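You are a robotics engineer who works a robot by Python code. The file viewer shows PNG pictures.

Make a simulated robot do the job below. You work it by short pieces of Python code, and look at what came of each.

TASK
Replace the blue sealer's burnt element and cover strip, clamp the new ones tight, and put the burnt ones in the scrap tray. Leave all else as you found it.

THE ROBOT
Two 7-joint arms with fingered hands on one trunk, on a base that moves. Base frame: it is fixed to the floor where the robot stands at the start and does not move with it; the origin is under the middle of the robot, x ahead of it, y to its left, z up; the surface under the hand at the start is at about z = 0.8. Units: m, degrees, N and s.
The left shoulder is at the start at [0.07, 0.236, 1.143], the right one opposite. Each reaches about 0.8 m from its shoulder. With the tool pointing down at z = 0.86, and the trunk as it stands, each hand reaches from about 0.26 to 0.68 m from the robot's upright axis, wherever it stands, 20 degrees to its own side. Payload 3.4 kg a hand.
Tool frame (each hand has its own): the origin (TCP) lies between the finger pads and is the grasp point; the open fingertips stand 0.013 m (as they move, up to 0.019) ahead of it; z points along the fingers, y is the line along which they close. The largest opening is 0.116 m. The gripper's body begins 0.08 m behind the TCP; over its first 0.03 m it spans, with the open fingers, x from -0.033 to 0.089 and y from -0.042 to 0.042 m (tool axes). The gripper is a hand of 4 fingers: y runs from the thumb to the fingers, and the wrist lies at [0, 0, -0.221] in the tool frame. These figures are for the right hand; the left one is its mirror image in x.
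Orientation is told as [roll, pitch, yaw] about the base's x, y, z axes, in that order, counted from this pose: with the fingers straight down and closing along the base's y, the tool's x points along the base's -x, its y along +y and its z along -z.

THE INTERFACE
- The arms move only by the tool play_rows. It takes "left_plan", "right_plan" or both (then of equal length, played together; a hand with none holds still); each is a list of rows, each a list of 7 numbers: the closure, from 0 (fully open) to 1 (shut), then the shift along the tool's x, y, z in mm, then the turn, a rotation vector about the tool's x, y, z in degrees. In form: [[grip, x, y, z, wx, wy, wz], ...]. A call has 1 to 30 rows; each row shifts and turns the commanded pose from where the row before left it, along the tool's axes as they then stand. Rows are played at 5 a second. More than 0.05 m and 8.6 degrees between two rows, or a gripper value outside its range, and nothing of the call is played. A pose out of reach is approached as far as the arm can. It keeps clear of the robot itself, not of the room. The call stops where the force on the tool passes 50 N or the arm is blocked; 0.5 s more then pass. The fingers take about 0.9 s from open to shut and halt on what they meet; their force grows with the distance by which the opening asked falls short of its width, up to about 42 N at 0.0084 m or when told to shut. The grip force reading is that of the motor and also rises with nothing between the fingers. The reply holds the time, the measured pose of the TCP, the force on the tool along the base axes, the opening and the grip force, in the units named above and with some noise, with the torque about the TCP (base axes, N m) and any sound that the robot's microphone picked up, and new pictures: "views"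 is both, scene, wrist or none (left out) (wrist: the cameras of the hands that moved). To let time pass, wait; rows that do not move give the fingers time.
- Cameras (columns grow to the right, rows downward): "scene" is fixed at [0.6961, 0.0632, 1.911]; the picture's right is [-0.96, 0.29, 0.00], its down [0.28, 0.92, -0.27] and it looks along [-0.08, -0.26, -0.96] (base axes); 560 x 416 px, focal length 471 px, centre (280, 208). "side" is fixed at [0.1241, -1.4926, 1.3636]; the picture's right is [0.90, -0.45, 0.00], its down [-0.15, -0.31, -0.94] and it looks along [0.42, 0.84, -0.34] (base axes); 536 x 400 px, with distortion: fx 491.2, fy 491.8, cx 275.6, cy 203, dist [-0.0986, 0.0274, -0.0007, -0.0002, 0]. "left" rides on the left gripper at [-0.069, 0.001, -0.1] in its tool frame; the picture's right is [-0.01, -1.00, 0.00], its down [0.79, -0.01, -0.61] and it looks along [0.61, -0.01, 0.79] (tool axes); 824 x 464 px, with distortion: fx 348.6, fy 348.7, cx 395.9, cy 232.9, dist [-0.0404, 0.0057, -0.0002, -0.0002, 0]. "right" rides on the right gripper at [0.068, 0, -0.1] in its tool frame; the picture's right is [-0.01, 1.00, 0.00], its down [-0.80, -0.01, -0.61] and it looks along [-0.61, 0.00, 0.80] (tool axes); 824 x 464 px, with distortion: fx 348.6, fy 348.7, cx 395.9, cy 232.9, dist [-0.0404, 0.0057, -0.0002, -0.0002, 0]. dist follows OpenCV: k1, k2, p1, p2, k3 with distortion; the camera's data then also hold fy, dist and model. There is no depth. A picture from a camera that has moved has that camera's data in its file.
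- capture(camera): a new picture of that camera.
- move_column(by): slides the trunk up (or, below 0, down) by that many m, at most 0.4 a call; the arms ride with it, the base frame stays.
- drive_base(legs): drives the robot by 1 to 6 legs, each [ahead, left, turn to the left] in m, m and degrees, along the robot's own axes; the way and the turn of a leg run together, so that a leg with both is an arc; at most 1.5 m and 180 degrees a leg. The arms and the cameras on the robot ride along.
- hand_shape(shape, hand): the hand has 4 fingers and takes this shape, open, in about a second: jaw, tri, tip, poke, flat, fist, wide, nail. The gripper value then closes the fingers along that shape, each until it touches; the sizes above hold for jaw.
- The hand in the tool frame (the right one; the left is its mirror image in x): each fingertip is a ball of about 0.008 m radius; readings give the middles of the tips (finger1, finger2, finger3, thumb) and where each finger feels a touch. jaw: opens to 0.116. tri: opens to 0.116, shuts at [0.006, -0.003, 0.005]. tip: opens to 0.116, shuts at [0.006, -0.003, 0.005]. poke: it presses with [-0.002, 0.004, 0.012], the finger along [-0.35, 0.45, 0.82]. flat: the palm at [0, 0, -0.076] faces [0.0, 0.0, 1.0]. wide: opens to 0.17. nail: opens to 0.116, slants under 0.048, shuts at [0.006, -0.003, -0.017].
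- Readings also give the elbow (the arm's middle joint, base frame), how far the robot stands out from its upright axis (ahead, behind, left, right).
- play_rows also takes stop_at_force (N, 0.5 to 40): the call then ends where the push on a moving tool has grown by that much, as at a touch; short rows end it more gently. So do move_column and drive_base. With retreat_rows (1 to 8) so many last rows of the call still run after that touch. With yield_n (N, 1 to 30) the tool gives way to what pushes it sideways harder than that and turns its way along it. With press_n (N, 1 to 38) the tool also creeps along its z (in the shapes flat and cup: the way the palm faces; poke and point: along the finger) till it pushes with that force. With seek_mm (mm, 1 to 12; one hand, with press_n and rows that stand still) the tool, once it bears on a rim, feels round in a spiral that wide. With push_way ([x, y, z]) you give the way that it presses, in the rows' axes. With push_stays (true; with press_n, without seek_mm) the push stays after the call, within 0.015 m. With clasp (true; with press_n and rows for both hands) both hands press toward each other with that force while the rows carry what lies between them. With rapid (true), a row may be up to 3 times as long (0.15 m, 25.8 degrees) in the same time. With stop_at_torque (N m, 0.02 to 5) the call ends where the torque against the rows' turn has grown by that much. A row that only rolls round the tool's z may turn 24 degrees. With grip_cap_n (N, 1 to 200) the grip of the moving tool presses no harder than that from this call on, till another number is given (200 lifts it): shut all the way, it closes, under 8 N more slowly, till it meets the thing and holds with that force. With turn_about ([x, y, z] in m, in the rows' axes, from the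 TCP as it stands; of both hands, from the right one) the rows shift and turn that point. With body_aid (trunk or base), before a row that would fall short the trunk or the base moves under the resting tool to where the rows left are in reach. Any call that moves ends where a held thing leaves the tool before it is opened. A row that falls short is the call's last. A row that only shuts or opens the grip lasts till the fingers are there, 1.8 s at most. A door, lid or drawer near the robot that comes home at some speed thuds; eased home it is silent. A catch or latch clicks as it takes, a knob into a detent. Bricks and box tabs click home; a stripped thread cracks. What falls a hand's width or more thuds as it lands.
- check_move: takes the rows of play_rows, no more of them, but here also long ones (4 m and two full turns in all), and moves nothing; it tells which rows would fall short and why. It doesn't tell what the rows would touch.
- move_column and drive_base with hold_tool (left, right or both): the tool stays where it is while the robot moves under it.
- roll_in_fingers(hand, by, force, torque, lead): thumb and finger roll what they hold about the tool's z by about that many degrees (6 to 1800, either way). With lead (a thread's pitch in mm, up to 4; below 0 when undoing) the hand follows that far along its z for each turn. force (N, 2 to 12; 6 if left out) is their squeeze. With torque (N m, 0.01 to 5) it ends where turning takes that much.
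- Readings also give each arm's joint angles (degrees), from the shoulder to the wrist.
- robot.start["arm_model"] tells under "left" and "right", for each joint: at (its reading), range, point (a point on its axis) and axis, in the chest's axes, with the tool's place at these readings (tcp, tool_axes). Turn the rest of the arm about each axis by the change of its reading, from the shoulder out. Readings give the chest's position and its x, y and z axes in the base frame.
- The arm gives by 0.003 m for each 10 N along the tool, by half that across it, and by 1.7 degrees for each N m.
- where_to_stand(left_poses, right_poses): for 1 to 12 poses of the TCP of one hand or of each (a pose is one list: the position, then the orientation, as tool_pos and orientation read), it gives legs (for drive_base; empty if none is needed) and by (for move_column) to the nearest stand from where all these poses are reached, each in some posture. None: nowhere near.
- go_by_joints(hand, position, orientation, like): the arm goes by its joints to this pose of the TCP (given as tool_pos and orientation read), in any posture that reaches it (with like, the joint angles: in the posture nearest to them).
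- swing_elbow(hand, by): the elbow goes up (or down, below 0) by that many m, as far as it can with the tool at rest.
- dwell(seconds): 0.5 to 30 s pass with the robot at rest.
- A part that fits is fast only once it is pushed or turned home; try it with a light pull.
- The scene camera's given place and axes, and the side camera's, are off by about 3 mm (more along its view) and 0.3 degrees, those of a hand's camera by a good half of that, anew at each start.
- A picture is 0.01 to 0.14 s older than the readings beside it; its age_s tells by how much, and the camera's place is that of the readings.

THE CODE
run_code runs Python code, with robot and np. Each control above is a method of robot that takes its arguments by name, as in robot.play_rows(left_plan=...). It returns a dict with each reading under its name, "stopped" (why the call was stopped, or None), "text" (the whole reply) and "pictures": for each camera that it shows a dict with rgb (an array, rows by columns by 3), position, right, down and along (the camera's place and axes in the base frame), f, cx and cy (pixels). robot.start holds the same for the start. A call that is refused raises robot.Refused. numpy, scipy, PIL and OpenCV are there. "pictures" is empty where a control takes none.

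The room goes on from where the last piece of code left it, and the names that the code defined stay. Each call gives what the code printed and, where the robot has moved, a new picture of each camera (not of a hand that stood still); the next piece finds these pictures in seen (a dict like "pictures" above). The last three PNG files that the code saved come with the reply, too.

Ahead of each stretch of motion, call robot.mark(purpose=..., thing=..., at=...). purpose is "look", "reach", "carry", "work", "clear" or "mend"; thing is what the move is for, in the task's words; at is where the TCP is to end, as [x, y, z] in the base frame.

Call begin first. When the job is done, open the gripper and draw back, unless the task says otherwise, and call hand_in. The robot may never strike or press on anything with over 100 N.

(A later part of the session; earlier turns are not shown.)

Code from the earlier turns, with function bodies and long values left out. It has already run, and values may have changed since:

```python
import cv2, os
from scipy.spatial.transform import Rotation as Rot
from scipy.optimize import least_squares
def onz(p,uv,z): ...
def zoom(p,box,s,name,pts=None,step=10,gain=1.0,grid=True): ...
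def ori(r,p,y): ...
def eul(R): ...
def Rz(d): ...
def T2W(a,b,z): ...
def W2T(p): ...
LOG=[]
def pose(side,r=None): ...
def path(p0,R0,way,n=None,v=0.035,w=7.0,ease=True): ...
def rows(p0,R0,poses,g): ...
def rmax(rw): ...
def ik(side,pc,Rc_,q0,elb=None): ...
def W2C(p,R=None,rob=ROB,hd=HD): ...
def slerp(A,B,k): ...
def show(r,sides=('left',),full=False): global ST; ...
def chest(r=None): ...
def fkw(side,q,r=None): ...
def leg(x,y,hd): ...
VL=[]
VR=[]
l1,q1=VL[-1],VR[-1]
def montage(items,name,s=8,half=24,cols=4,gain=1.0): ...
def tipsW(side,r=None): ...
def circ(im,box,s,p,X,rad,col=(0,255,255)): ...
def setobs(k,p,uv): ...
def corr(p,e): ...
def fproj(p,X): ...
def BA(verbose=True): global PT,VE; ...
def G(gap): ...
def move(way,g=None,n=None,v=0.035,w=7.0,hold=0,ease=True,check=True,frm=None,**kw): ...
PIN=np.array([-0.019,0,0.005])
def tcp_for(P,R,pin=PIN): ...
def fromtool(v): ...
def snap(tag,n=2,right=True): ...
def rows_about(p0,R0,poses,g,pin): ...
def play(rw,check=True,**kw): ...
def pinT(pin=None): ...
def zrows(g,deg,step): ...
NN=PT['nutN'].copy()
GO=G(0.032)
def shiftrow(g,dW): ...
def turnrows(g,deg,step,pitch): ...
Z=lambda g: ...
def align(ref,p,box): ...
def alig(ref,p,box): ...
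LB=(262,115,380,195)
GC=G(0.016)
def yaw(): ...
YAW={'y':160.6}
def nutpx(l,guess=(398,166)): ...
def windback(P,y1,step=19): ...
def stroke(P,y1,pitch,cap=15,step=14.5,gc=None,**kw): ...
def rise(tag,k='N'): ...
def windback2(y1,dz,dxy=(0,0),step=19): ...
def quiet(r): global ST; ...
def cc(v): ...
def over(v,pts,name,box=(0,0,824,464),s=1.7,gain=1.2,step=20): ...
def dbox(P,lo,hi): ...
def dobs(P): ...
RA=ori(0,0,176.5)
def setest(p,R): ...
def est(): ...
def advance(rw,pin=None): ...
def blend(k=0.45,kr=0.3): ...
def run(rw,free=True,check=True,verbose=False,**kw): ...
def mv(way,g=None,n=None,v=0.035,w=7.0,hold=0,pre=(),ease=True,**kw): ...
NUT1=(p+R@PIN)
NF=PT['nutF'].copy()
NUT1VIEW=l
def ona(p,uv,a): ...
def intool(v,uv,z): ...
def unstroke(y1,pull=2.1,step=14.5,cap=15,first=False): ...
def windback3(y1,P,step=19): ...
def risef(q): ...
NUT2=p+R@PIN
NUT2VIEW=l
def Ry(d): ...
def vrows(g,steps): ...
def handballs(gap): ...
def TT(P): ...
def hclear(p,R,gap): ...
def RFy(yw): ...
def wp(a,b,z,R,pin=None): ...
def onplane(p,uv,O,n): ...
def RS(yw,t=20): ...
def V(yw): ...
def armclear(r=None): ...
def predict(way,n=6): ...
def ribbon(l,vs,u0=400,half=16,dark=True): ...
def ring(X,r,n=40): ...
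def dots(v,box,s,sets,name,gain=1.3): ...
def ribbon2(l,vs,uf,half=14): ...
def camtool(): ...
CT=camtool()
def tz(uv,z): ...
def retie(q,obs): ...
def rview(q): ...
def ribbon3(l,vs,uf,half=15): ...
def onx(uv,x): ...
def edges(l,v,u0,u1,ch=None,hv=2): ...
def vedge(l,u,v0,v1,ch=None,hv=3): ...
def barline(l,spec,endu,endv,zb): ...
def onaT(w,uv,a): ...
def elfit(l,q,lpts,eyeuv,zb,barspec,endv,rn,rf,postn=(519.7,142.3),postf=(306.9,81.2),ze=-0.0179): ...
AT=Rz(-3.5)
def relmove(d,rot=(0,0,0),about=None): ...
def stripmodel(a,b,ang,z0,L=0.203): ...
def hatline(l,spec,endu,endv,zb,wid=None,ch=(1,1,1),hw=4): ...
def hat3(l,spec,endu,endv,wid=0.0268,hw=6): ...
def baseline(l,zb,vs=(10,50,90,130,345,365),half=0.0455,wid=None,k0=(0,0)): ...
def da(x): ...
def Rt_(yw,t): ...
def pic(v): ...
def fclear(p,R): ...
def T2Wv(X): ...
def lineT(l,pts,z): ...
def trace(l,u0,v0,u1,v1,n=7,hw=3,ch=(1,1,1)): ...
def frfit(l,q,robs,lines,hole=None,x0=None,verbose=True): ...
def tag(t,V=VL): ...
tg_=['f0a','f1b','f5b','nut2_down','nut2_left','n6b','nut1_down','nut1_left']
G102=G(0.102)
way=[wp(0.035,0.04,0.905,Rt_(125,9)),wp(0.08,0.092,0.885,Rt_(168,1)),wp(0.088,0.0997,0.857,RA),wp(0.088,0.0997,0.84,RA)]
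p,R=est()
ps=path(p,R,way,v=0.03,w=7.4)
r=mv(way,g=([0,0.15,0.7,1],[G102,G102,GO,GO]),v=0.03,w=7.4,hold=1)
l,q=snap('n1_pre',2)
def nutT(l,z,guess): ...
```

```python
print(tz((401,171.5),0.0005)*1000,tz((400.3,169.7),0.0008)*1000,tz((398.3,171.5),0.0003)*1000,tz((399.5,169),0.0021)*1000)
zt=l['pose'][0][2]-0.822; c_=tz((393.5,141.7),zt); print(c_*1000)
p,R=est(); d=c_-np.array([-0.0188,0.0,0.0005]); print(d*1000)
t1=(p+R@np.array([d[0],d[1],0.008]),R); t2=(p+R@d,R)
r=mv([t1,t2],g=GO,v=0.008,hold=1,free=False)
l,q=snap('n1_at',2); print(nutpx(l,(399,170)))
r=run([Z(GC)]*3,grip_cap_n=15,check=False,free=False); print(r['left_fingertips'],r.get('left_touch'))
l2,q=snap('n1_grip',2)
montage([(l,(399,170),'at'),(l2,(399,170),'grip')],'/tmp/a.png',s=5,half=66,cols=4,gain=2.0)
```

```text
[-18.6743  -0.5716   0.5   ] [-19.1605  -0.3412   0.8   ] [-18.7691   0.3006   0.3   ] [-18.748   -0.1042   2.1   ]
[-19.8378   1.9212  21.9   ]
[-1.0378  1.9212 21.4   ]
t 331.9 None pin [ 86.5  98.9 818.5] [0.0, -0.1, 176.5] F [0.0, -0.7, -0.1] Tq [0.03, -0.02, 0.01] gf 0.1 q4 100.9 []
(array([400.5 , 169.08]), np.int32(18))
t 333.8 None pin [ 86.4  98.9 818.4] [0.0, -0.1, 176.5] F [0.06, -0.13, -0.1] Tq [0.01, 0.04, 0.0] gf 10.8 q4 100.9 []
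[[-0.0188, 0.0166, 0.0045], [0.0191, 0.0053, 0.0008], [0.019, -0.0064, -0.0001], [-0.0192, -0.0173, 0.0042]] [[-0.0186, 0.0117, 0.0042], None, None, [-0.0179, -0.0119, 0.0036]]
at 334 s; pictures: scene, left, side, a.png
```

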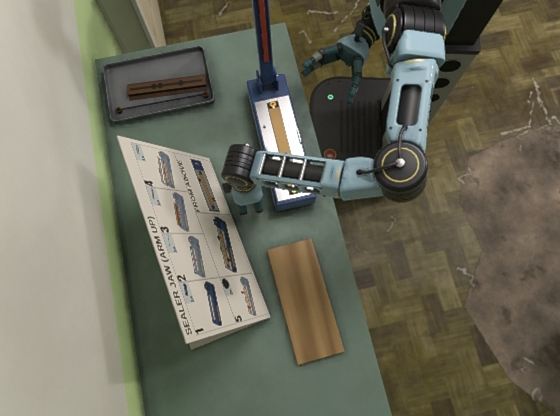

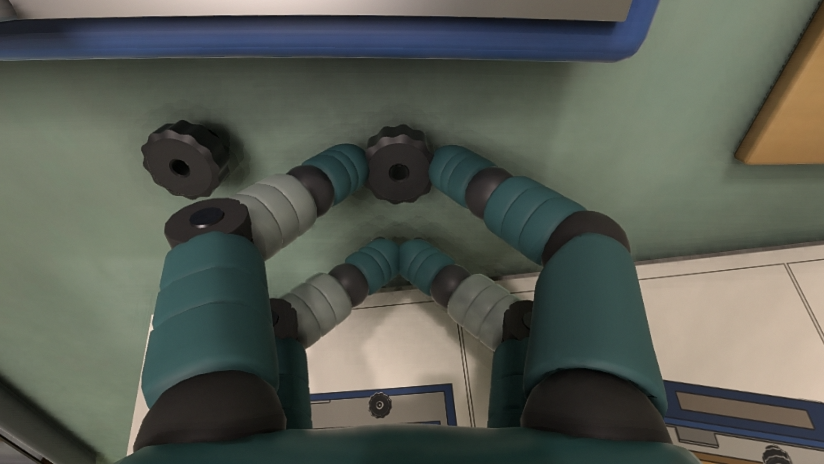

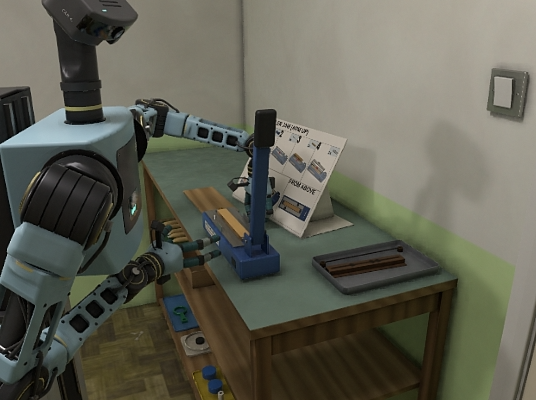

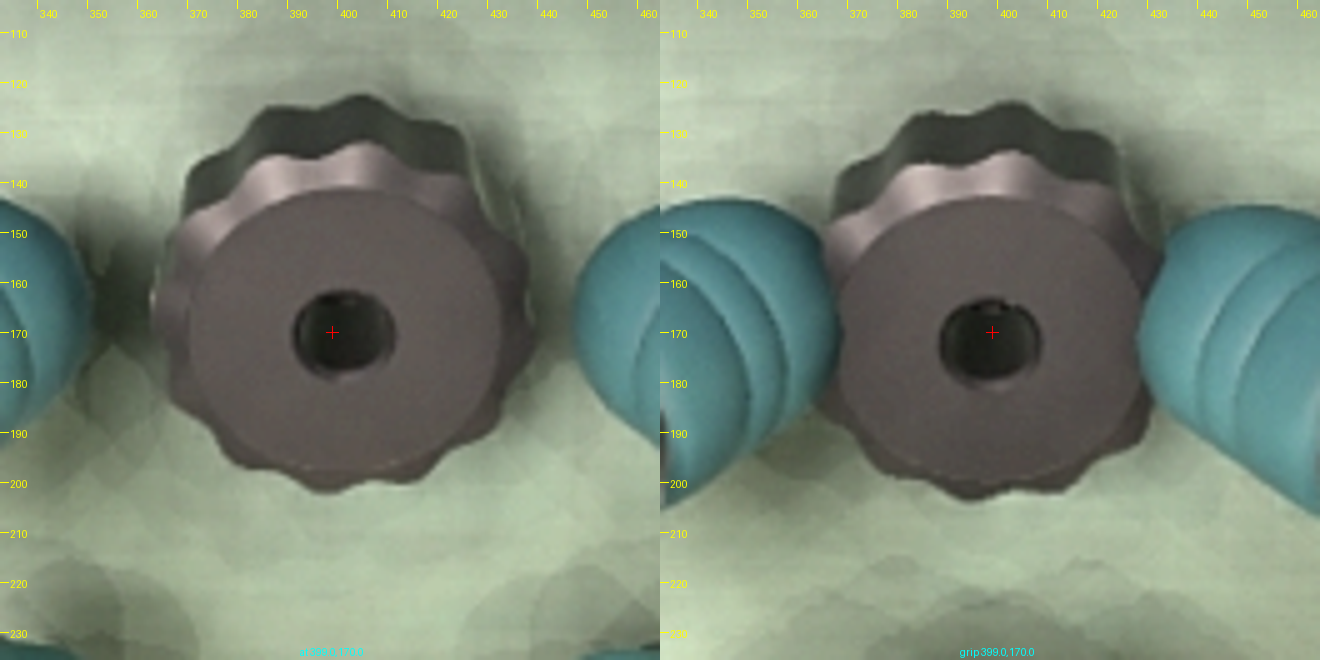

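```python
R190=ori(0,0,190)
way=[wp(0.0875,0.099,0.845,RA),wp(0.07,0.094,0.89,ori(0,0,180)),wp(0.0,0.074,0.908,ori(0,0,187)),wp(-0.031,0.065,0.904,R190),wp(-0.0356,0.063,0.894,R190)]
robot.mark(purpose='carry',thing='first thumb nut',at=[float(x) for x in wp(-0.0366,0.063,0.8805,R190)[0]])
print(predict(way))
r=mv(way,g=GC,v=0.025,hold=2); YAW['y']=190
l,q=snap('n1_over',3)
montage([(l,(399,150),'left')],'/tmp/a.png',s=6,half=70,cols=4,gain=1.6)
montage([(q,(309,85),'right')],'/tmp/b.png',s=12,half=36,cols=4,gain=1.6)
```

```text
(array([ 27., 125., -47., 135., -76.,  59., 137.]), (array([0.311, 0.275]), array([-0.252,  0.193,  1.272]), array([-0.018,  0.069,  1.121])))
t 336.4 None pin [-36.1  62.2 894.9] [-0.3, 0.1, -169.7] F [0.27, -0.34, -0.68] Tq [0.02, 0.0, -0.01] gf 6.4 q4 135.1 []
   meas-est mm [-0.5 -0.7  0.9] deg [ 0.31 -0.05  0.3 ]
at 336 s; pictures: scene, left, side, a.png, b.png
```

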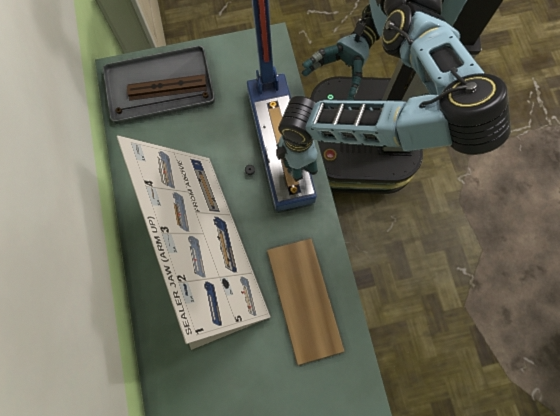

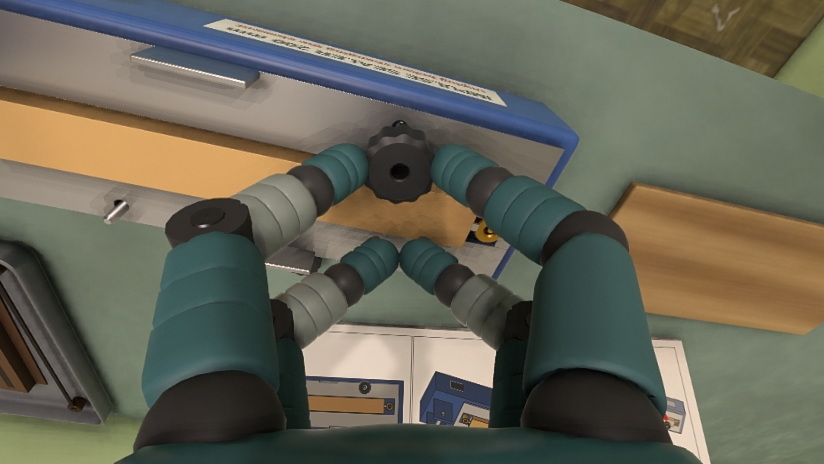

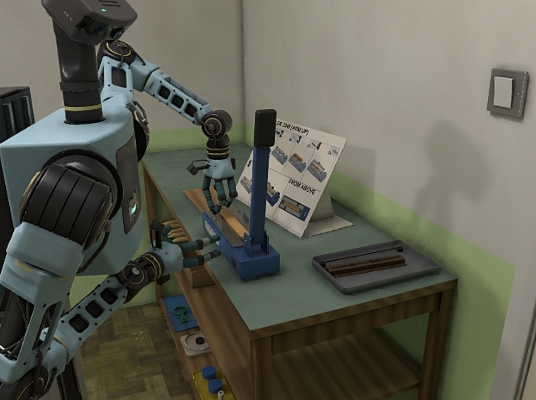

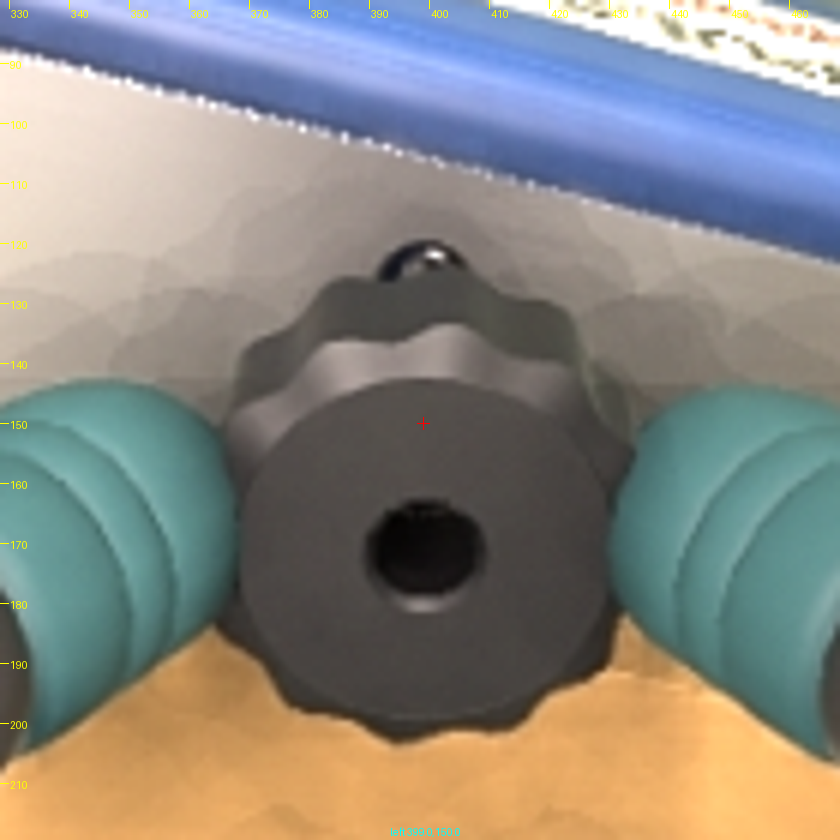

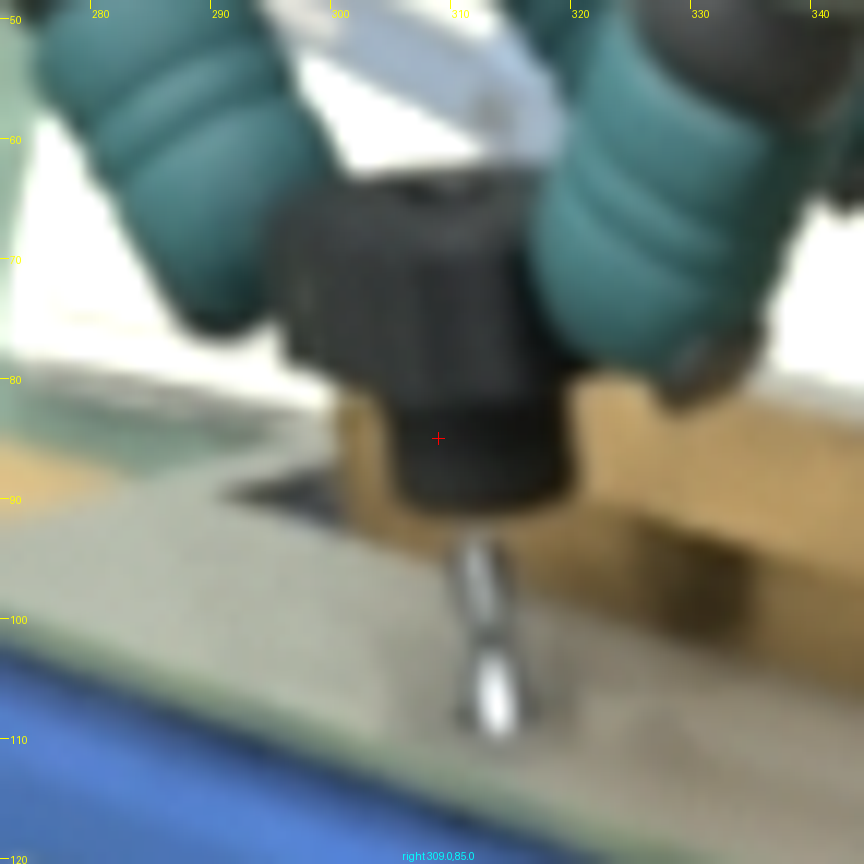

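```python
nt=tz((399.4,171.7),0.0003); st=tz((399.5,126.8),0.898-0.861); print(nt*1000,st*1000)
p,R=est(); dL=AT.T@R@np.r_[(nt-st)[:2],0]; print('left: nut-stud in T',dL*1000)
w=rview(q); print('right',(onaT(w,(312.9,88.3),-0.0366)-onaT(w,(312.1,94.5),-0.0366))*1000, onaT(w,(312.9,88.3),-0.0366))
# far stud in the same picture gives an independent tie
print(W2T(onz(cc(l),(399.5,126.8),0.861))*1000,W2T(onz(cc(l),(108,217.5),0.874))*1000)
```

```text
[-18.7011  -0.054    0.3   ] [-19.921   -0.4529  37.    ]
left: nut-stud in T [ 1.2795 -0.1011  0.    ]
right [ 0.     -2.3383  5.4812] [-0.0366  0.0604  0.8782]
[-36.3804  62.8465 861.    ] [ 30.4054 -55.1918 874.    ]
at 336 s; pictures: none, as the robot has not moved
```

```python
p,R=est(); rw=vrows(GC,[-0.5,-1.5,-1.5,-1.5,-2,-2,-1.5,-1,-1,-1,-1,-1])
rw[0][1:4]=list(np.array(rw[0][1:4])+R.T@(AT@np.array([-1.4,0.25,0])))
r=run(rw,stop_at_force=1.8,free=False,check=False)
l,q=snap('n1_on',3)
print(r['left_fingertips'],r.get('left_touch'),nutpx(l,(399,171)))
montage([(l,(399,160),'left')],'/tmp/a.png',s=5,half=60,cols=4,gain=1.6)
montage([(q,(309,85),'now'),(tag('n6a',VR),(309,85),'n6a'),(tag('n6b',VR),(309,85),'n6b')],'/tmp/b.png',s=8,half=32,cols=4,gain=1.6)
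```

```text
t 339.0 stopped in row 10 (left hand): the force on the tool changed by as much as was asked; the commanded pose now lies on the row's line, as far along as the tool got pin [-36.5  63.1 881.4] [-0.3, -0.1, -169.7] F [-0.9, 0.5, -0.7] Tq [-0.01, -0.04, -0.05] gf 6.9 q4 134.8 []
[[-0.0192, 0.0169, 0.0047], [0.019, 0.0066, 0.0014], [0.019, -0.0083, 0.0012], [-0.0191, -0.0173, 0.0046]] [[-0.0192, 0.0119, 0.005], None, None, [-0.02, -0.0115, 0.0055]] (array([400.  , 168.64]), np.int32(19))
at 339 s; pictures: scene, left, side, a.png, b.png
```

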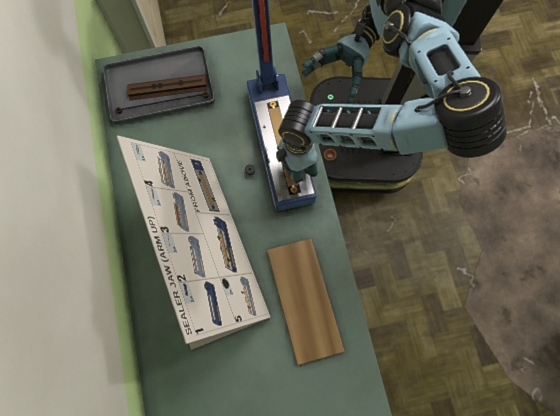

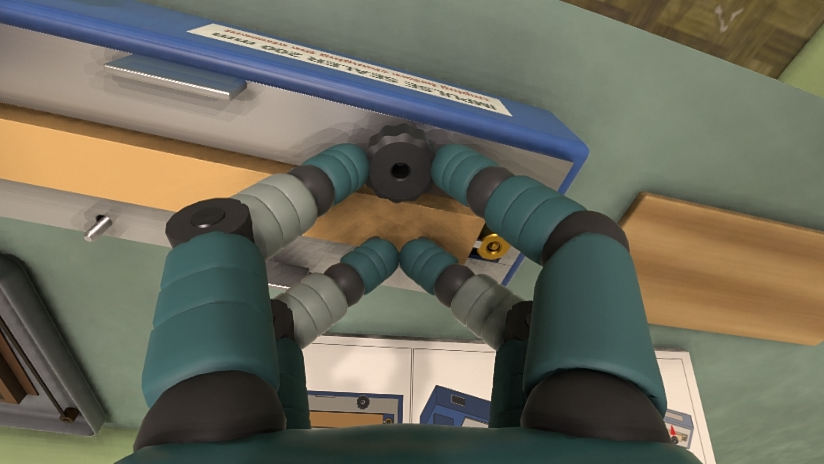

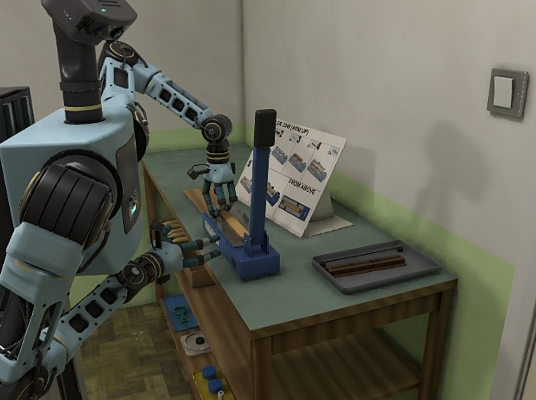

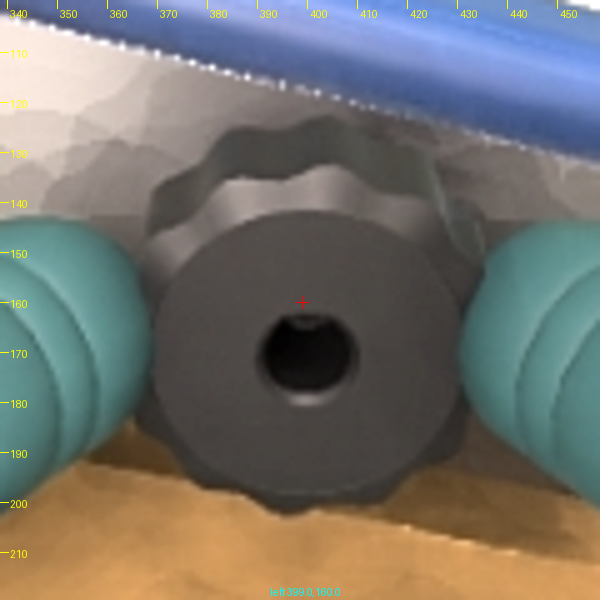

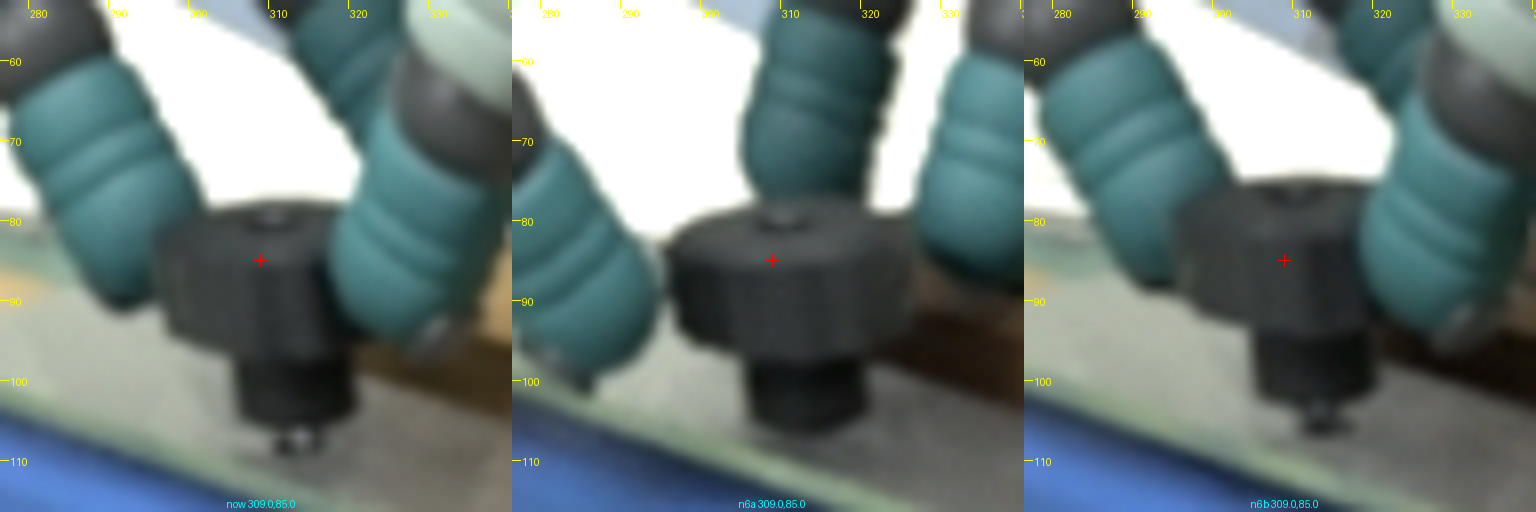

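```python
def nutrise(q,far):
    """height of the nut over its tight place at the start, from the bore in the right view"""
    d=align(q1,q,LB)[:,2]; return d
robot.mark(purpose='work',thing='first thumb nut',at=[float(x) for x in wp(-0.0366,0.063,0.880,ori(0,0,-100))[0]])
tr=[list(x) for x in turnrows(GC,-16,8,0.8)+turnrows(GC,-24,12,0.8)+turnrows(GC,-250,14.5,0.8)]
tr[0][3]+=0.6
r=run(tr+[Z(GC)]*2,free=False,check=True,turn_about=list(PIN),rapid=True,grip_cap_n=15,stop_at_torque=0.3); YAW['y']=-100
l,q=snap('t1b',3)
print(r['left_fingertips'],r.get('left_touch'),nutpx(l,(399,171)))
montage([(tag('n1_on'),(399,160),'before'),(l,(399,160),'after')],'/tmp/a.png',s=5,half=60,cols=4,gain=1.6)
montage([(tag('n1_on',VR),(309,85),'before'),(q,(309,85),'now')],'/tmp/b.png',s=8,half=32,cols=4,gain=1.6)
```

```text
t 344.3 None pin [-35.6  62.3 881.5] [-0.2, 0.2, -99.9] F [1.68, 0.97, -1.29] Tq [0.01, -0.08, 0.08] gf 4.7 q4 136.6 []
[[-0.0193, 0.0178, 0.0047], [0.019, 0.0066, 0.0014], [0.019, -0.0083, 0.0012], [-0.0193, -0.0166, 0.0049]] [[-0.0192, 0.0126, 0.0057], None, None, [-0.0178, -0.0107, 0.0053]] (array([397.5, 168.2]), np.int32(20))
at 344 s; pictures: scene, left, side, a.png, b.png
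```

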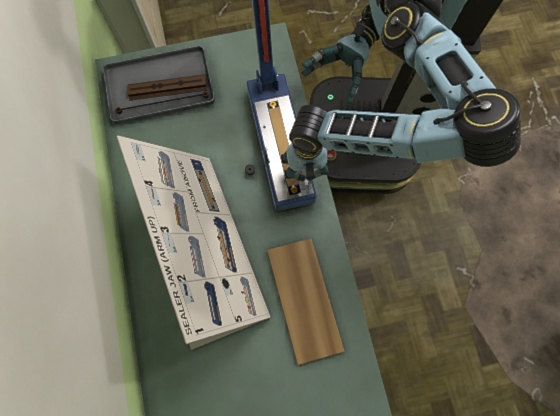

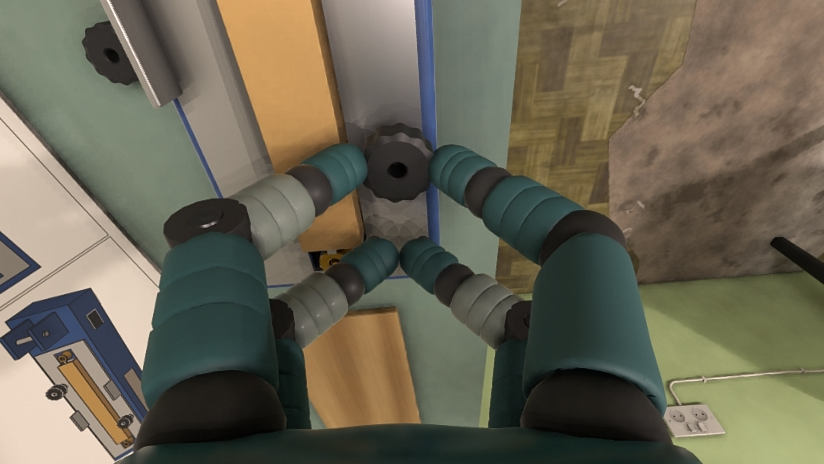

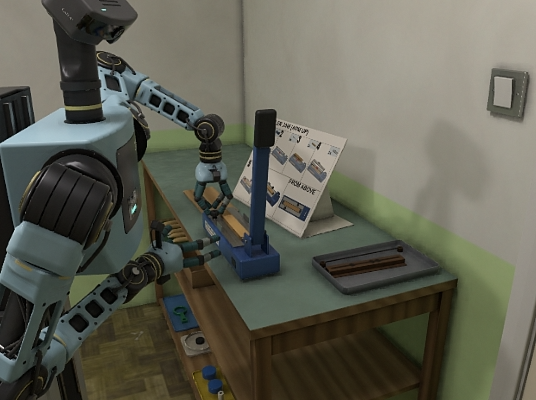

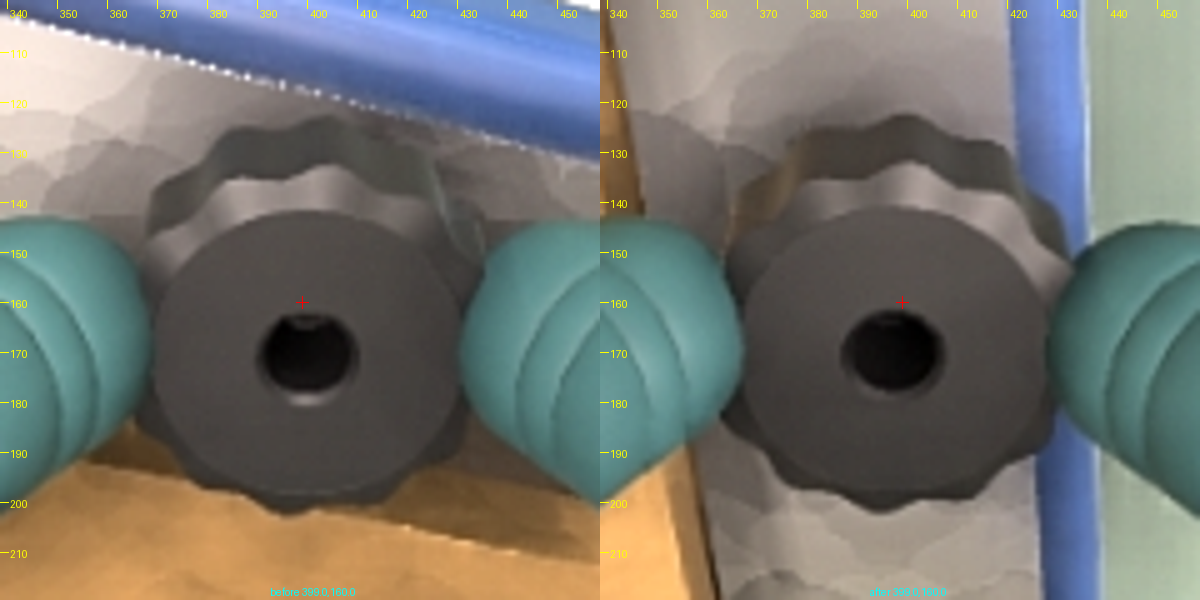

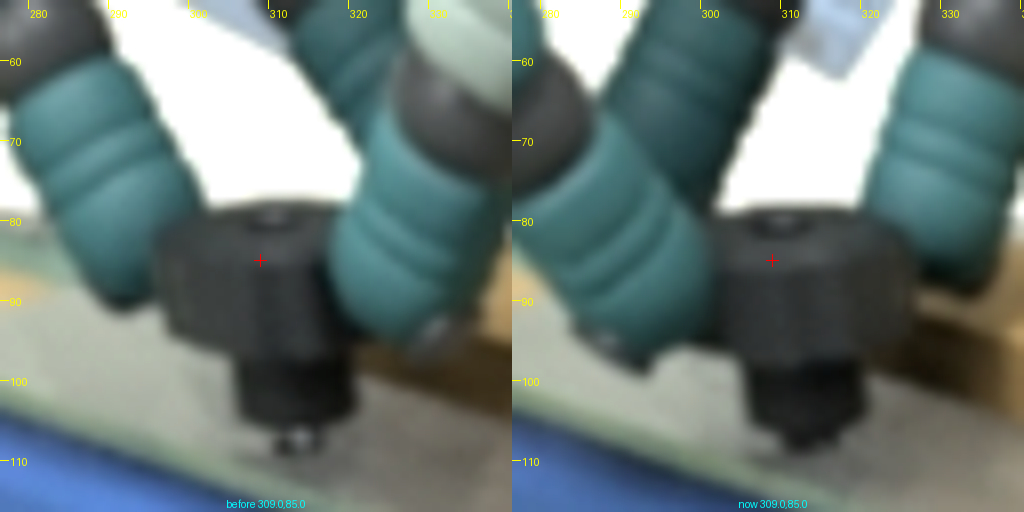

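```python
GT=G(0.012)
def topv(q,far):
    a,_=alig(q1,q,LB); return round(float(vedge(a,479 if far else 309,*((83,95) if far else (74,85)),hv=2)),2)
def stroke_in(S,zp,ztop,y0=190,y1=-100,g=GT,cap=14,tq=0.25,far=False,tg=''):
    r=windback3(y0,T2W(S[0],S[1],zp))
    l,q=snap(tg+'a',2); uv,ww=nutpx(l,(399,169)); c_=tz(uv+[0.6,1.0],l['pose'][0][2]-ztop); d=(c_-np.array([-0.0188,0,0]))[:2]*1000
    print('   nut px',uv,'off',d.round(1),'top',topv(q,far))
    pre=[[GO,d[0],d[1],0,0,0,0]] if 0.9<np.hypot(*d)<3 else []
    assert np.hypot(*d)<3
    if pre: r=run(pre,free=False,check=False)
    r=run([Z(g)]+turnrows(g,y1-y0,14.5,0.8),free=False,check=False,turn_about=list(PIN),rapid=True,grip_cap_n=cap,stop_at_torque=tq)
    if r['stopped']: YAW['y']=None
    else: YAW['y']=y1
    l,q=snap(tg+'b',2); print('   top',topv(q,far),r.get('left_touch'))
    return r
print('start',topv(q1,False),'on',topv(tag('n1_on',VR),False),'t1',topv(tag('t1b',VR),False),[ (t,topv(tag(t,VR),False)) for t in ('nutN_pre','n2a','n3a','n4a','n5a','n6a')])
SNN=(-0.0366,0.0631)
for i,zt_ in ((2,0.8843),(3,0.8837),(4,0.8830)):
    r=stroke_in(SNN,0.8807,zt_,tg=f't{i}')
    if r['stopped']: break
montage([(tag(t,VR),(309,88),t) for t in ('t1b','t2b','t3b','t4b') if any(v['tag']==t for v in VR)]+[(q1,(309,88),'start')],'/tmp/b.png',s=6,half=26,cols=5,gain=1.6)
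```

```text
start 79.04 on 76.96 t1 77.79 [('nutN_pre', 82.26), ('n2a', 83.7), ('n3a', 83.64), ('n4a', 82.31), ('n5a', 81.62), ('n6a', 80.94)]
t 348.9 None pin [-37.9  63.2 882.5] [-0.2, -0.4, -170.0] F [0.2, 0.2, 0.6] Tq [0.03, 0.02, 0.0] gf 0.1 q4 134.7 []
   meas-est mm [-1.2  0.   1.7] deg [-0.15  0.28 -0.3 ]
   nut px [399.5 167.2] off [ 0.3 -0.3] top 75.9
t 354.0 None pin [-36.6  62.3 882.2] [0.0, 0.0, -100.2] F [2.6, -1.1, 0.1] Tq [0.01, -0.09, 0.06] gf 14.0 q4 136.6 []
   top 78.62 [[-0.0176, 0.0115, 0.0053], None, None, [-0.0186, -0.0121, 0.0036]]
t 358.6 None pin [-37.3  63.2 881.6] [-0.3, -0.2, -169.9] F [0.3, -0.1, -0.3] Tq [-0.01, 0.01, 0.02] gf 0.1 q4 134.9 []
   meas-est mm [-0.6  0.1  0.9] deg [ 0.01  0.04 -0.14]
   nut px [399.5  168.08] off [ 0.4 -0.3] top 76.65
t 363.6 None pin [-36.8  63.6 882.9] [0.1, 0.0, -100.4] F [-0.9, -0.7, 4.6] Tq [-0.09, 0.07, -0.01] gf 10.2 q4 136.4 []
   top 79.61 [[-0.0179, 0.013, 0.0056], None, None, [-0.0191, -0.0116, 0.006]]
t 369.5 None pin [-36.8  61.6 883.6] [0.0, -0.2, -170.1] F [0.2, -0.8, 0.4] Tq [-0.02, 0.0, 0.01] gf 0.1 q4 134.5 []
   meas-est mm [-0.1 -1.6  2.9] deg [-0.29 -0.02 -0.31]
   nut px [401.5  161.08] off [-0.8 -1. ] top 79.33
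t 370.1 None pin [-36.7  63.4 882.9] [-0.5, -0.1, -170.1] F [0.7, 0.0, -0.2] Tq [0.02, -0.02, -0.02] gf 0.1 q4 134.7 []
t 375.6 None pin [-36.4  64.6 883.8] [-0.1, 0.1, -100.0] F [2.2, -1.2, 3.0] Tq [-0.08, -0.03, 0.05] gf 5.1 q4 136.4 []
   top 79.37 [[-0.0192, 0.0137, 0.0079], None, None, [-0.0174, -0.0134, 0.0081]]
at 376 s; pictures: scene, side, b.png
```

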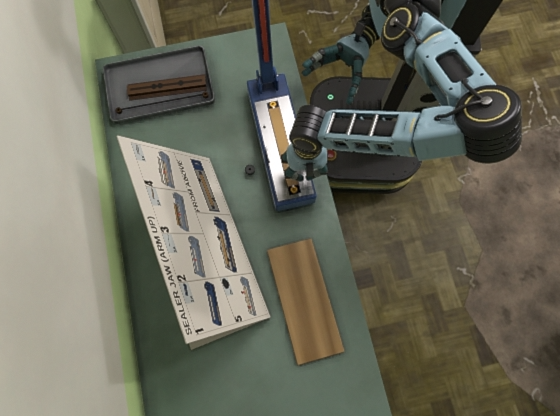

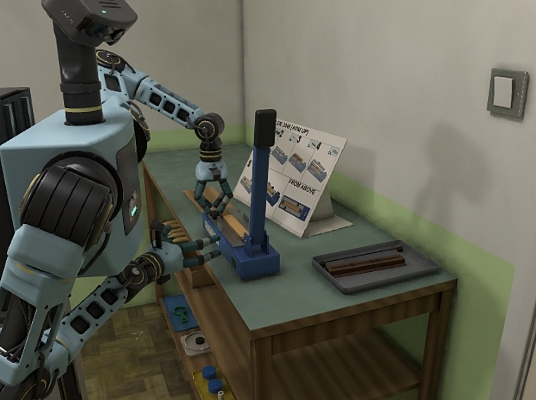

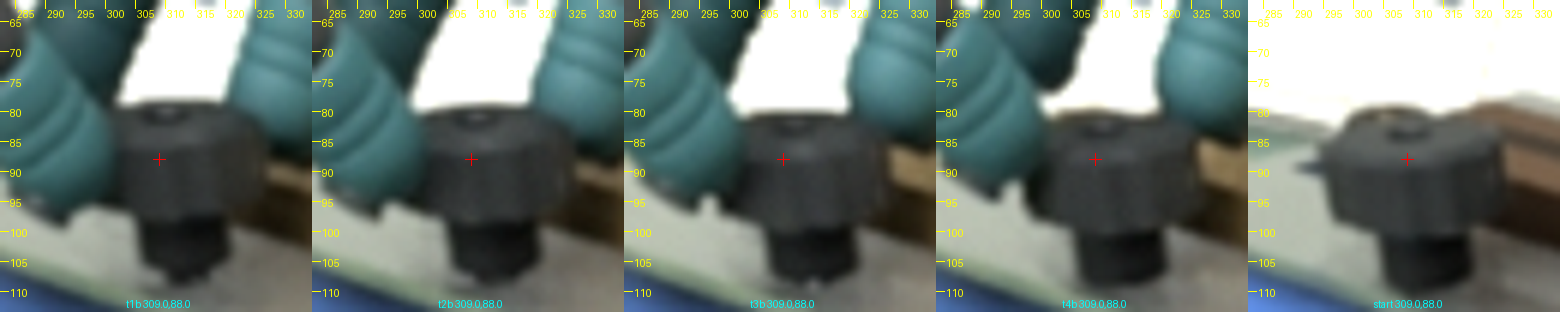

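```python
def shift_at(ref,v,uv,h=16):
    a=cv2.cvtColor(ref['rgb'],cv2.COLOR_RGB2GRAY).astype(np.float32); b=cv2.cvtColor(v['rgb'],cv2.COLOR_RGB2GRAY).astype(np.float32)
    u,w_=int(uv[0]),int(uv[1]); T_=a[w_-h:w_+h+1,u-h:u+h+1]; m=18; S_=b[max(w_-h-m,0):w_+h+m+1,max(u-h-m,0):u+h+m+1]
    c=cv2.matchTemplate(S_,T_,cv2.TM_CCOEFF_NORMED); j,i=np.unravel_index(c.argmax(),c.shape); j=np.clip(j,1,c.shape[0]-2); i=np.clip(i,1,c.shape[1]-2)
    f=lambda x:0.5*(x[0]-x[2])/(x[0]-2*x[1]+x[2])
    return np.array([max(u-h-m,0)+i+f(c[j,i-1:i+2])-(u-h),max(w_-h-m,0)+j+f(c[j-1:j+2,i])-(w_-h)]),c.max()
def relpose(ref,v,marks,zref):
    """shift (tool axes, mm) and turn of the hand from the reference picture; marks: (uv, world z)"""
    X=np.array([tz(uv,zref-z) for uv,z in marks]); S_=[shift_at(ref,v,uv) for uv,z in marks]; U=np.array([np.array(m[0])+s[0] for m,s in zip(marks,S_)])
    f=lambda x:np.r_[(fproj(CT,(X-PIN-x[:3])@Rot.from_rotvec(x[3:6]).as_matrix()+PIN)-U).ravel()/0.3,x[3:5]/0.003,x[5]/0.01]
    s=least_squares(f,np.zeros(6),x_scale=0.001); print('   rel mm',(s.x[:3]*1000).round(2),'deg',np.degrees(s.x[3:]).round(2),'chi',round(2*s.cost,1),'match',[round(float(c[1]),2) for c in S_]); return s.x
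REFN=tag('n1_on'); MN=[((90,236),0.874),((492,246),0.868),((110,66),0.872),((236,92),0.872),((583,150),0.856),((68,414),0.812)]
for t in ('n1_over','t2a','t3a','t4a'):
    v=tag(t); print(t,(W2T(v['pose'][0]+v['pose'][1]@PIN)*1000).round(1))
    if t!='n1_over': relpose(REFN,v,MN,0.8858)
print(W2T(est()[0]+est()[1]@PIN))
print(LOG[-3]['text'].split('right_tool_pos')[0][:900]); print(LOG[-1]['text'])
```

```text
n1_over [-36.1  62.2 894.9]
t2a [-37.9  63.2 882.5]
   rel mm [-0.25  0.08 -0.73] deg [ 0.01 -0.18  0.27] chi 11.4 match [0.98, 0.64, 0.94, 0.99, 0.99, 0.97]
t3a [-37.3  63.2 881.6]
   rel mm [-0.57 -0.03 -0.69] deg [0.02 0.15 0.15] chi 28.8 match [0.97, 0.6, 0.9, 0.98, 0.99, 0.97]
t4a [-36.8  61.6 883.6]
   rel mm [ 0.85  0.84 -2.1 ] deg [-0.33 -0.21  0.32] chi 36.9 match [0.98, 0.77, 0.9, 0.98, 0.98, 0.98]
[-0.0376  0.0635  0.8808]
clock: 369.5
left_tool_pos: [0.5468, -0.296, 0.8885]
left_orientation: [0.0, -0.2, -170.1]
left_contact_force: [0.2, -0.8, 0.4]
left_ft_torque: [-0.02, 0.0, 0.01]
left_finger_gap: 0.0317
left_grasp_force: 0.1
left_shape: tip
left_fingertips: [[-0.0183, 0.0247, 0.0048], [0.0196, 0.0242, 0.006], [0.019, -0.0245, 0.0052], [-0.0193, -0.024, 0.0046]]
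left_joint angles: [20.3, 126.8, -45.0, 134.5, -75.4, 53.5, 137.2]
left_elbow: [0.3337, -0.1682, 1.2891]

clock: 375.6
left_tool_pos: [0.5319, -0.2776, 0.8888]
left_orientation: [-0.1, 0.1, -100.0]
left_contact_force: [2.2, -1.2, 3.0]
left_ft_torque: [-0.08, -0.03, 0.05]
left_finger_gap: 0.0181
left_grasp_force: 5.1
left_shape: tip
left_fingertips: [[-0.0186, 0.0167, 0.0056], [0.0189, 0.0099, 0.0011], [0.0198, -0.0072, 0.0019], [-0.0178, -0.0169, 0.0038]]
left_touch: [[-0.0192, 0.0137, 0.0079], -, -, [-0.0174, -0.0134, 0.0081]]
left_joint angles: [39.0, 124.8, -59.6, 136.4, -81.0, 61.4, -154.5]
left_elbow: [0.297, -0.1476, 1.253]
right_tool_pos: [0.4088, -0.4794, 0.8919]
right_orientation: [21.1, 89.1, -121.2]
right_contact_force: [-0.9, -0.2, 0.3]
right_ft_torque: [0.02, -0.01, 0.01]
right_finger_gap: 0.1157
right_grasp_force: 0.0
right_shape: jaw
right_fingertips: [[0.0189, 0.0661, 0.0051], [-0.0186, 0.0665, 0.0045], [-0.0189, -0.0659, 0.005], [0.019, -0.0656, 0.0055]]
right_joint angles: [-27.8, 11.4, -66.4, 118.1, -66.5, -9.4, 134.8]
right_elbow: [0.0214, -0.8354, 0.8922]
left joints allow a turn about the tool's z of: [10.0, -340.0]
trunk travel left (down, up): [-0.646, 0.294]
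robot x, y, heading: [0.1518, -0.5969, -18.7]
stands out: [0.321, 0.263, 0.543, 0.332]
chest position: [0.1506, -0.5983, 1.1373]
chest axes: [[0.9483, -0.3175, -0.0004], [0.3175, 0.9483, -0.001], [0.0007, 0.0008, 1.0]]
at 376 s; pictures: none, as the robot has not moved
```

```python
p,R=est(); c_=W2T(p+R@PIN); setest(p+np.array([0,0,0.8829-c_[2]]),R)
def stroke_in2(S,zp,ztop,ref,marks,zref,y0=190,y1=-100,g=GT,cap=14,tq=0.2,far=False,tg='',step=14.5):
    r=windback3(y0,T2W(S[0],S[1],zp))
    l,q=snap(tg+'a',2); x=relpose(ref,l,marks,zref); zv=zref-0.005-x[2]; zr=W2T(l['pose'][0]+l['pose'][1]@PIN)[2]; zn=0.75*zv+0.25*zr
    uv,ww=nutpx(l,(399,167)); c_=tz(uv+[0.6,1.0],zn+0.005-ztop); d=np.r_[(c_-np.array([-0.0188,0,0]))[:2],zn-zp]*1000
    print('   nut px',uv,'off',d.round(1),'z vis/read',round(zv*1000,1),round(zr*1000,1))
    assert np.linalg.norm(d)<4
    p,R=est(); setest(T2W(S[0],S[1],zp)-R@d/1000-R@PIN,R)
    if np.hypot(*d[:2])>0.9 or abs(d[2])>0.6: r=run([[GO,d[0],d[1],d[2],0,0,0]],free=False,check=False)
    r=run([Z(g)]+turnrows(g,y1-y0,step,0.8),free=False,check=False,turn_about=list(PIN),rapid=True,grip_cap_n=cap,stop_at_torque=tq)
    YAW['y']=None if r['stopped'] else y1
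    l,q=snap(tg+'b',2); print('  ',r.get('left_touch'))
    return r
MN=[MN[i] for i in (0,2,3,4,5)]
r=stroke_in2(SNN,0.8800,0.8822,REFN,MN,0.8858,tg='t5')
montage([(tag(t,VR),(309,88),t) for t in ('t3b','t4b','t5a','t5b')]+[(alig(tag('t5b',VR),q1,LB)[0],(309,88),'start')],'/tmp/b.png',s=6,half=26,cols=5,gain=1.6)
montage([(tag(t),(399,165),t) for t in ('t5a','t5b')],'/tmp/a.png',s=5,half=60,cols=4,gain=1.6)
```

```text
t 381.2 None pin [-35.9  63.4 880.4] [-0.5, -0.2, -170.0] F [-0.1, -0.2, -0.3] Tq [0.02, 0.04, -0.01] gf 0.0 q4 134.5 []
   meas-est mm [0.7 0.2 0.4] deg [ 0.26  0.07 -0.15]
   rel mm [ 0.87 -0.41  1.84] deg [ 0.05 -0.29  0.22] chi 37.9 match [0.97, 0.93, 0.97, 0.99, 0.96]
   nut px [399.   165.64] off [-0.8 -0.1 -0.7] z vis/read 879.0 880.4
t 381.8 None pin [-36.6  62.5 879.9] [-0.5, 0.0, -170.3] F [0.0, -0.2, 0.5] Tq [0.01, 0.01, 0.03] gf 0.0 q4 134.8 []
t 386.8 None pin [-37.   63.4 879.7] [-0.2, 0.1, -100.0] F [0.8, -0.2, -0.9] Tq [0.05, -0.03, 0.13] gf 13.6 q4 136.4 []
   [[-0.019, 0.0126, 0.0044], None, None, [-0.0191, -0.0116, 0.004]]
at 387 s; pictures: scene, left, side, b.png, a.png
```

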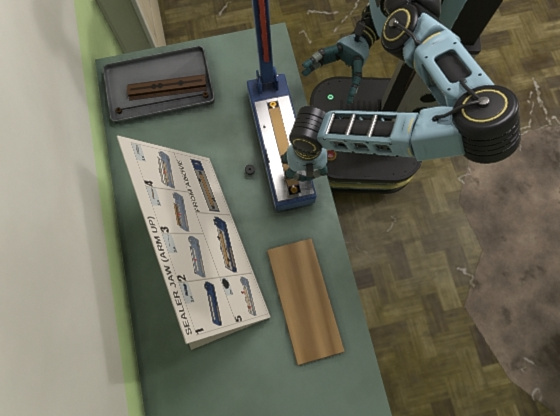

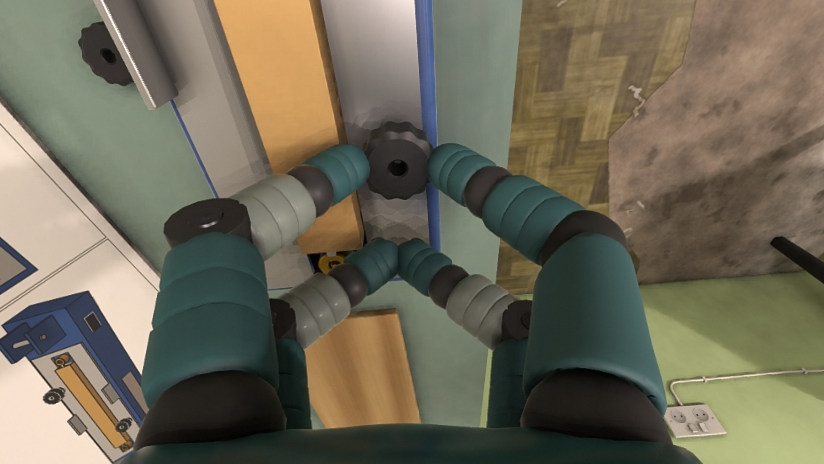

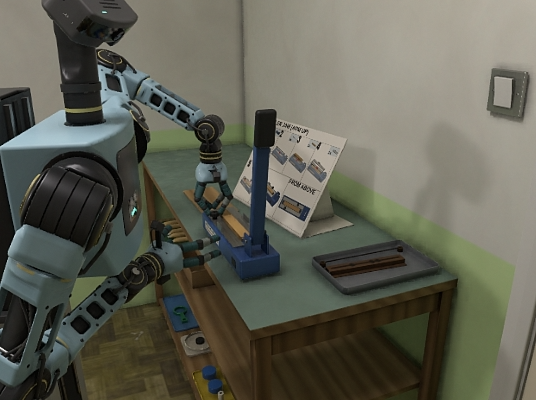

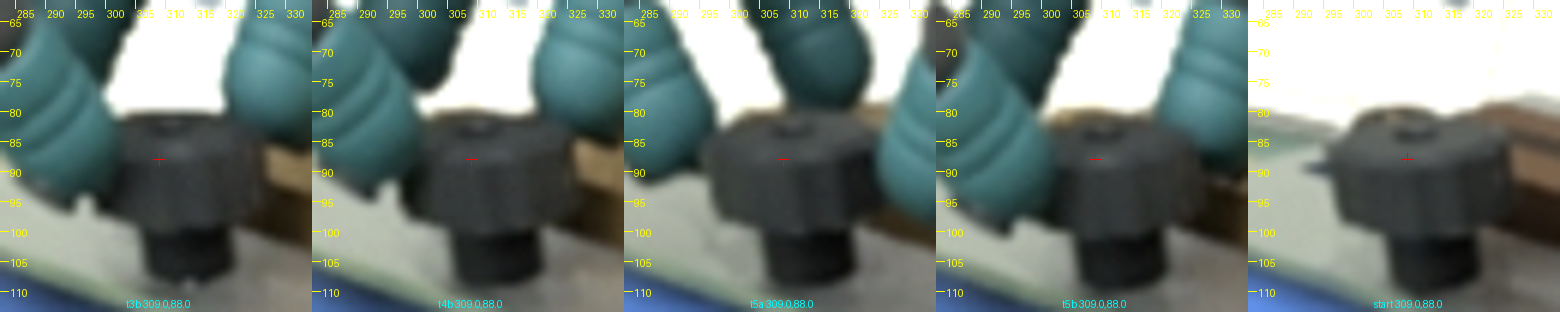

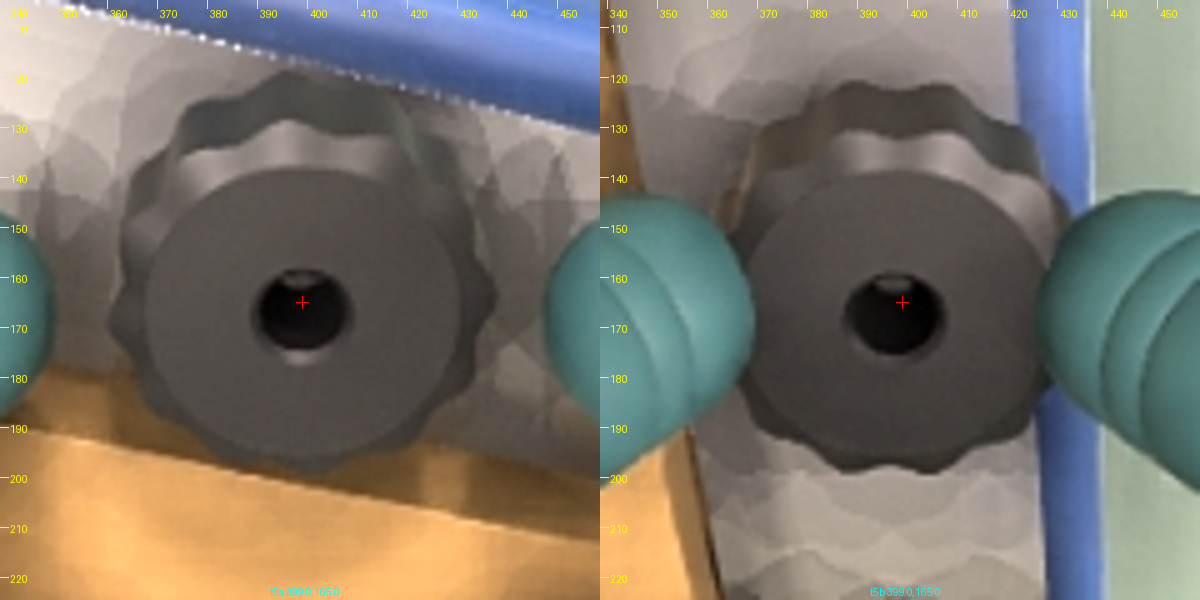

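```python
from scipy.ndimage import map_coordinates
def flute(l,ztop,guess=(399,168)):
    uv,ww=nutpx(l,guess); zt=l['pose'][0][2]-ztop; c_=tz(uv+[0.3,1.0],zt); g=l['rgb'].astype(float).mean(2)
    th=np.radians(np.linspace(-45,45,181)); rs=np.linspace(0.0095,0.0135,41); Rr=[]
    for t in th:
        P_=c_+np.c_[rs*np.cos(t),rs*np.sin(t),np.full(41,0.002)]; U=fproj(CT,P_); I=map_coordinates(g,[U[:,1],U[:,0]],order=1); d=np.abs(np.diff(I))**2; Rr.append((d*(rs[1:]+rs[:-1])/2).sum()/d.sum())
    A=np.c_[np.ones(181),th,th**2,np.cos(12*th),np.sin(12*th)]; k=np.linalg.lstsq(A,np.array(Rr),rcond=None)[0]
    ph=np.degrees(np.arctan2(k[4],k[3]))/12; yw=eul(l['pose'][1])[2]
    return round(ph,1),round((yw-ph)%30,1),round(np.hypot(k[3],k[4])*1000,2)
def axtq(r):
    p,R=pose('left',r); F=np.array(r.get('left_mean force',r['left_contact_force'])); return round(float(r['left_ft_torque'][2]-np.cross(R@PIN,F)[2]),3)
for t,z in (('t4b',0.8825),('t5a',0.8822),('t5b',0.8815)): print(t,flute(tag(t),z))
p,R=est(); c_=W2T(p+R@PIN); setest(p+np.array([0,0,0.8797-c_[2]]),R); p,R=est()
rw=[Z(GO)]+[list(x) for x in zrows(GO,125,18)]
rw[1][3]-=0.7; rw[-2][3]+=1.3; rw[-1][3]+=1.6
r=run(rw+[Z(GO)],free=False,check=True,turn_about=list(PIN),rapid=True); YAW['y']=25
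l,q=snap('t6a',2); print(nutpx(l,(399,170)),flute(l,0.8815), tz(nutpx(l,(399,170))[0]+[0.6,1],l['pose'][0][2]-0.8815)*1000)
montage([(l,(399,165),'t6a')],'/tmp/a.png',s=5,half=70,cols=4,gain=1.6)
montage([(q,(309,88),'t6a')],'/tmp/b.png',s=8,half=40,cols=5,gain=1.6)
```

```text
t4b (np.float64(6.1), np.float64(13.9), np.float64(0.42))
t5a (np.float64(9.5), np.float64(0.5), np.float64(0.08))
t5b (np.float64(7.3), np.float64(12.7), np.float64(0.03))
t 389.9 None pin [-38.4  62.5 877.8] [0.2, 0.2, 25.0] F [1.1, 0.1, 0.7] Tq [0.01, -0.01, 0.04] gf 0.1 q4 143.0 []
(array([400.  , 164.76]), np.int32(21)) (np.float64(-9.5), np.float64(4.5), np.float64(0.45)) [-20.2567  -0.4253   1.4   ]
at 390 s; pictures: scene, left, side, a.png, b.png
```

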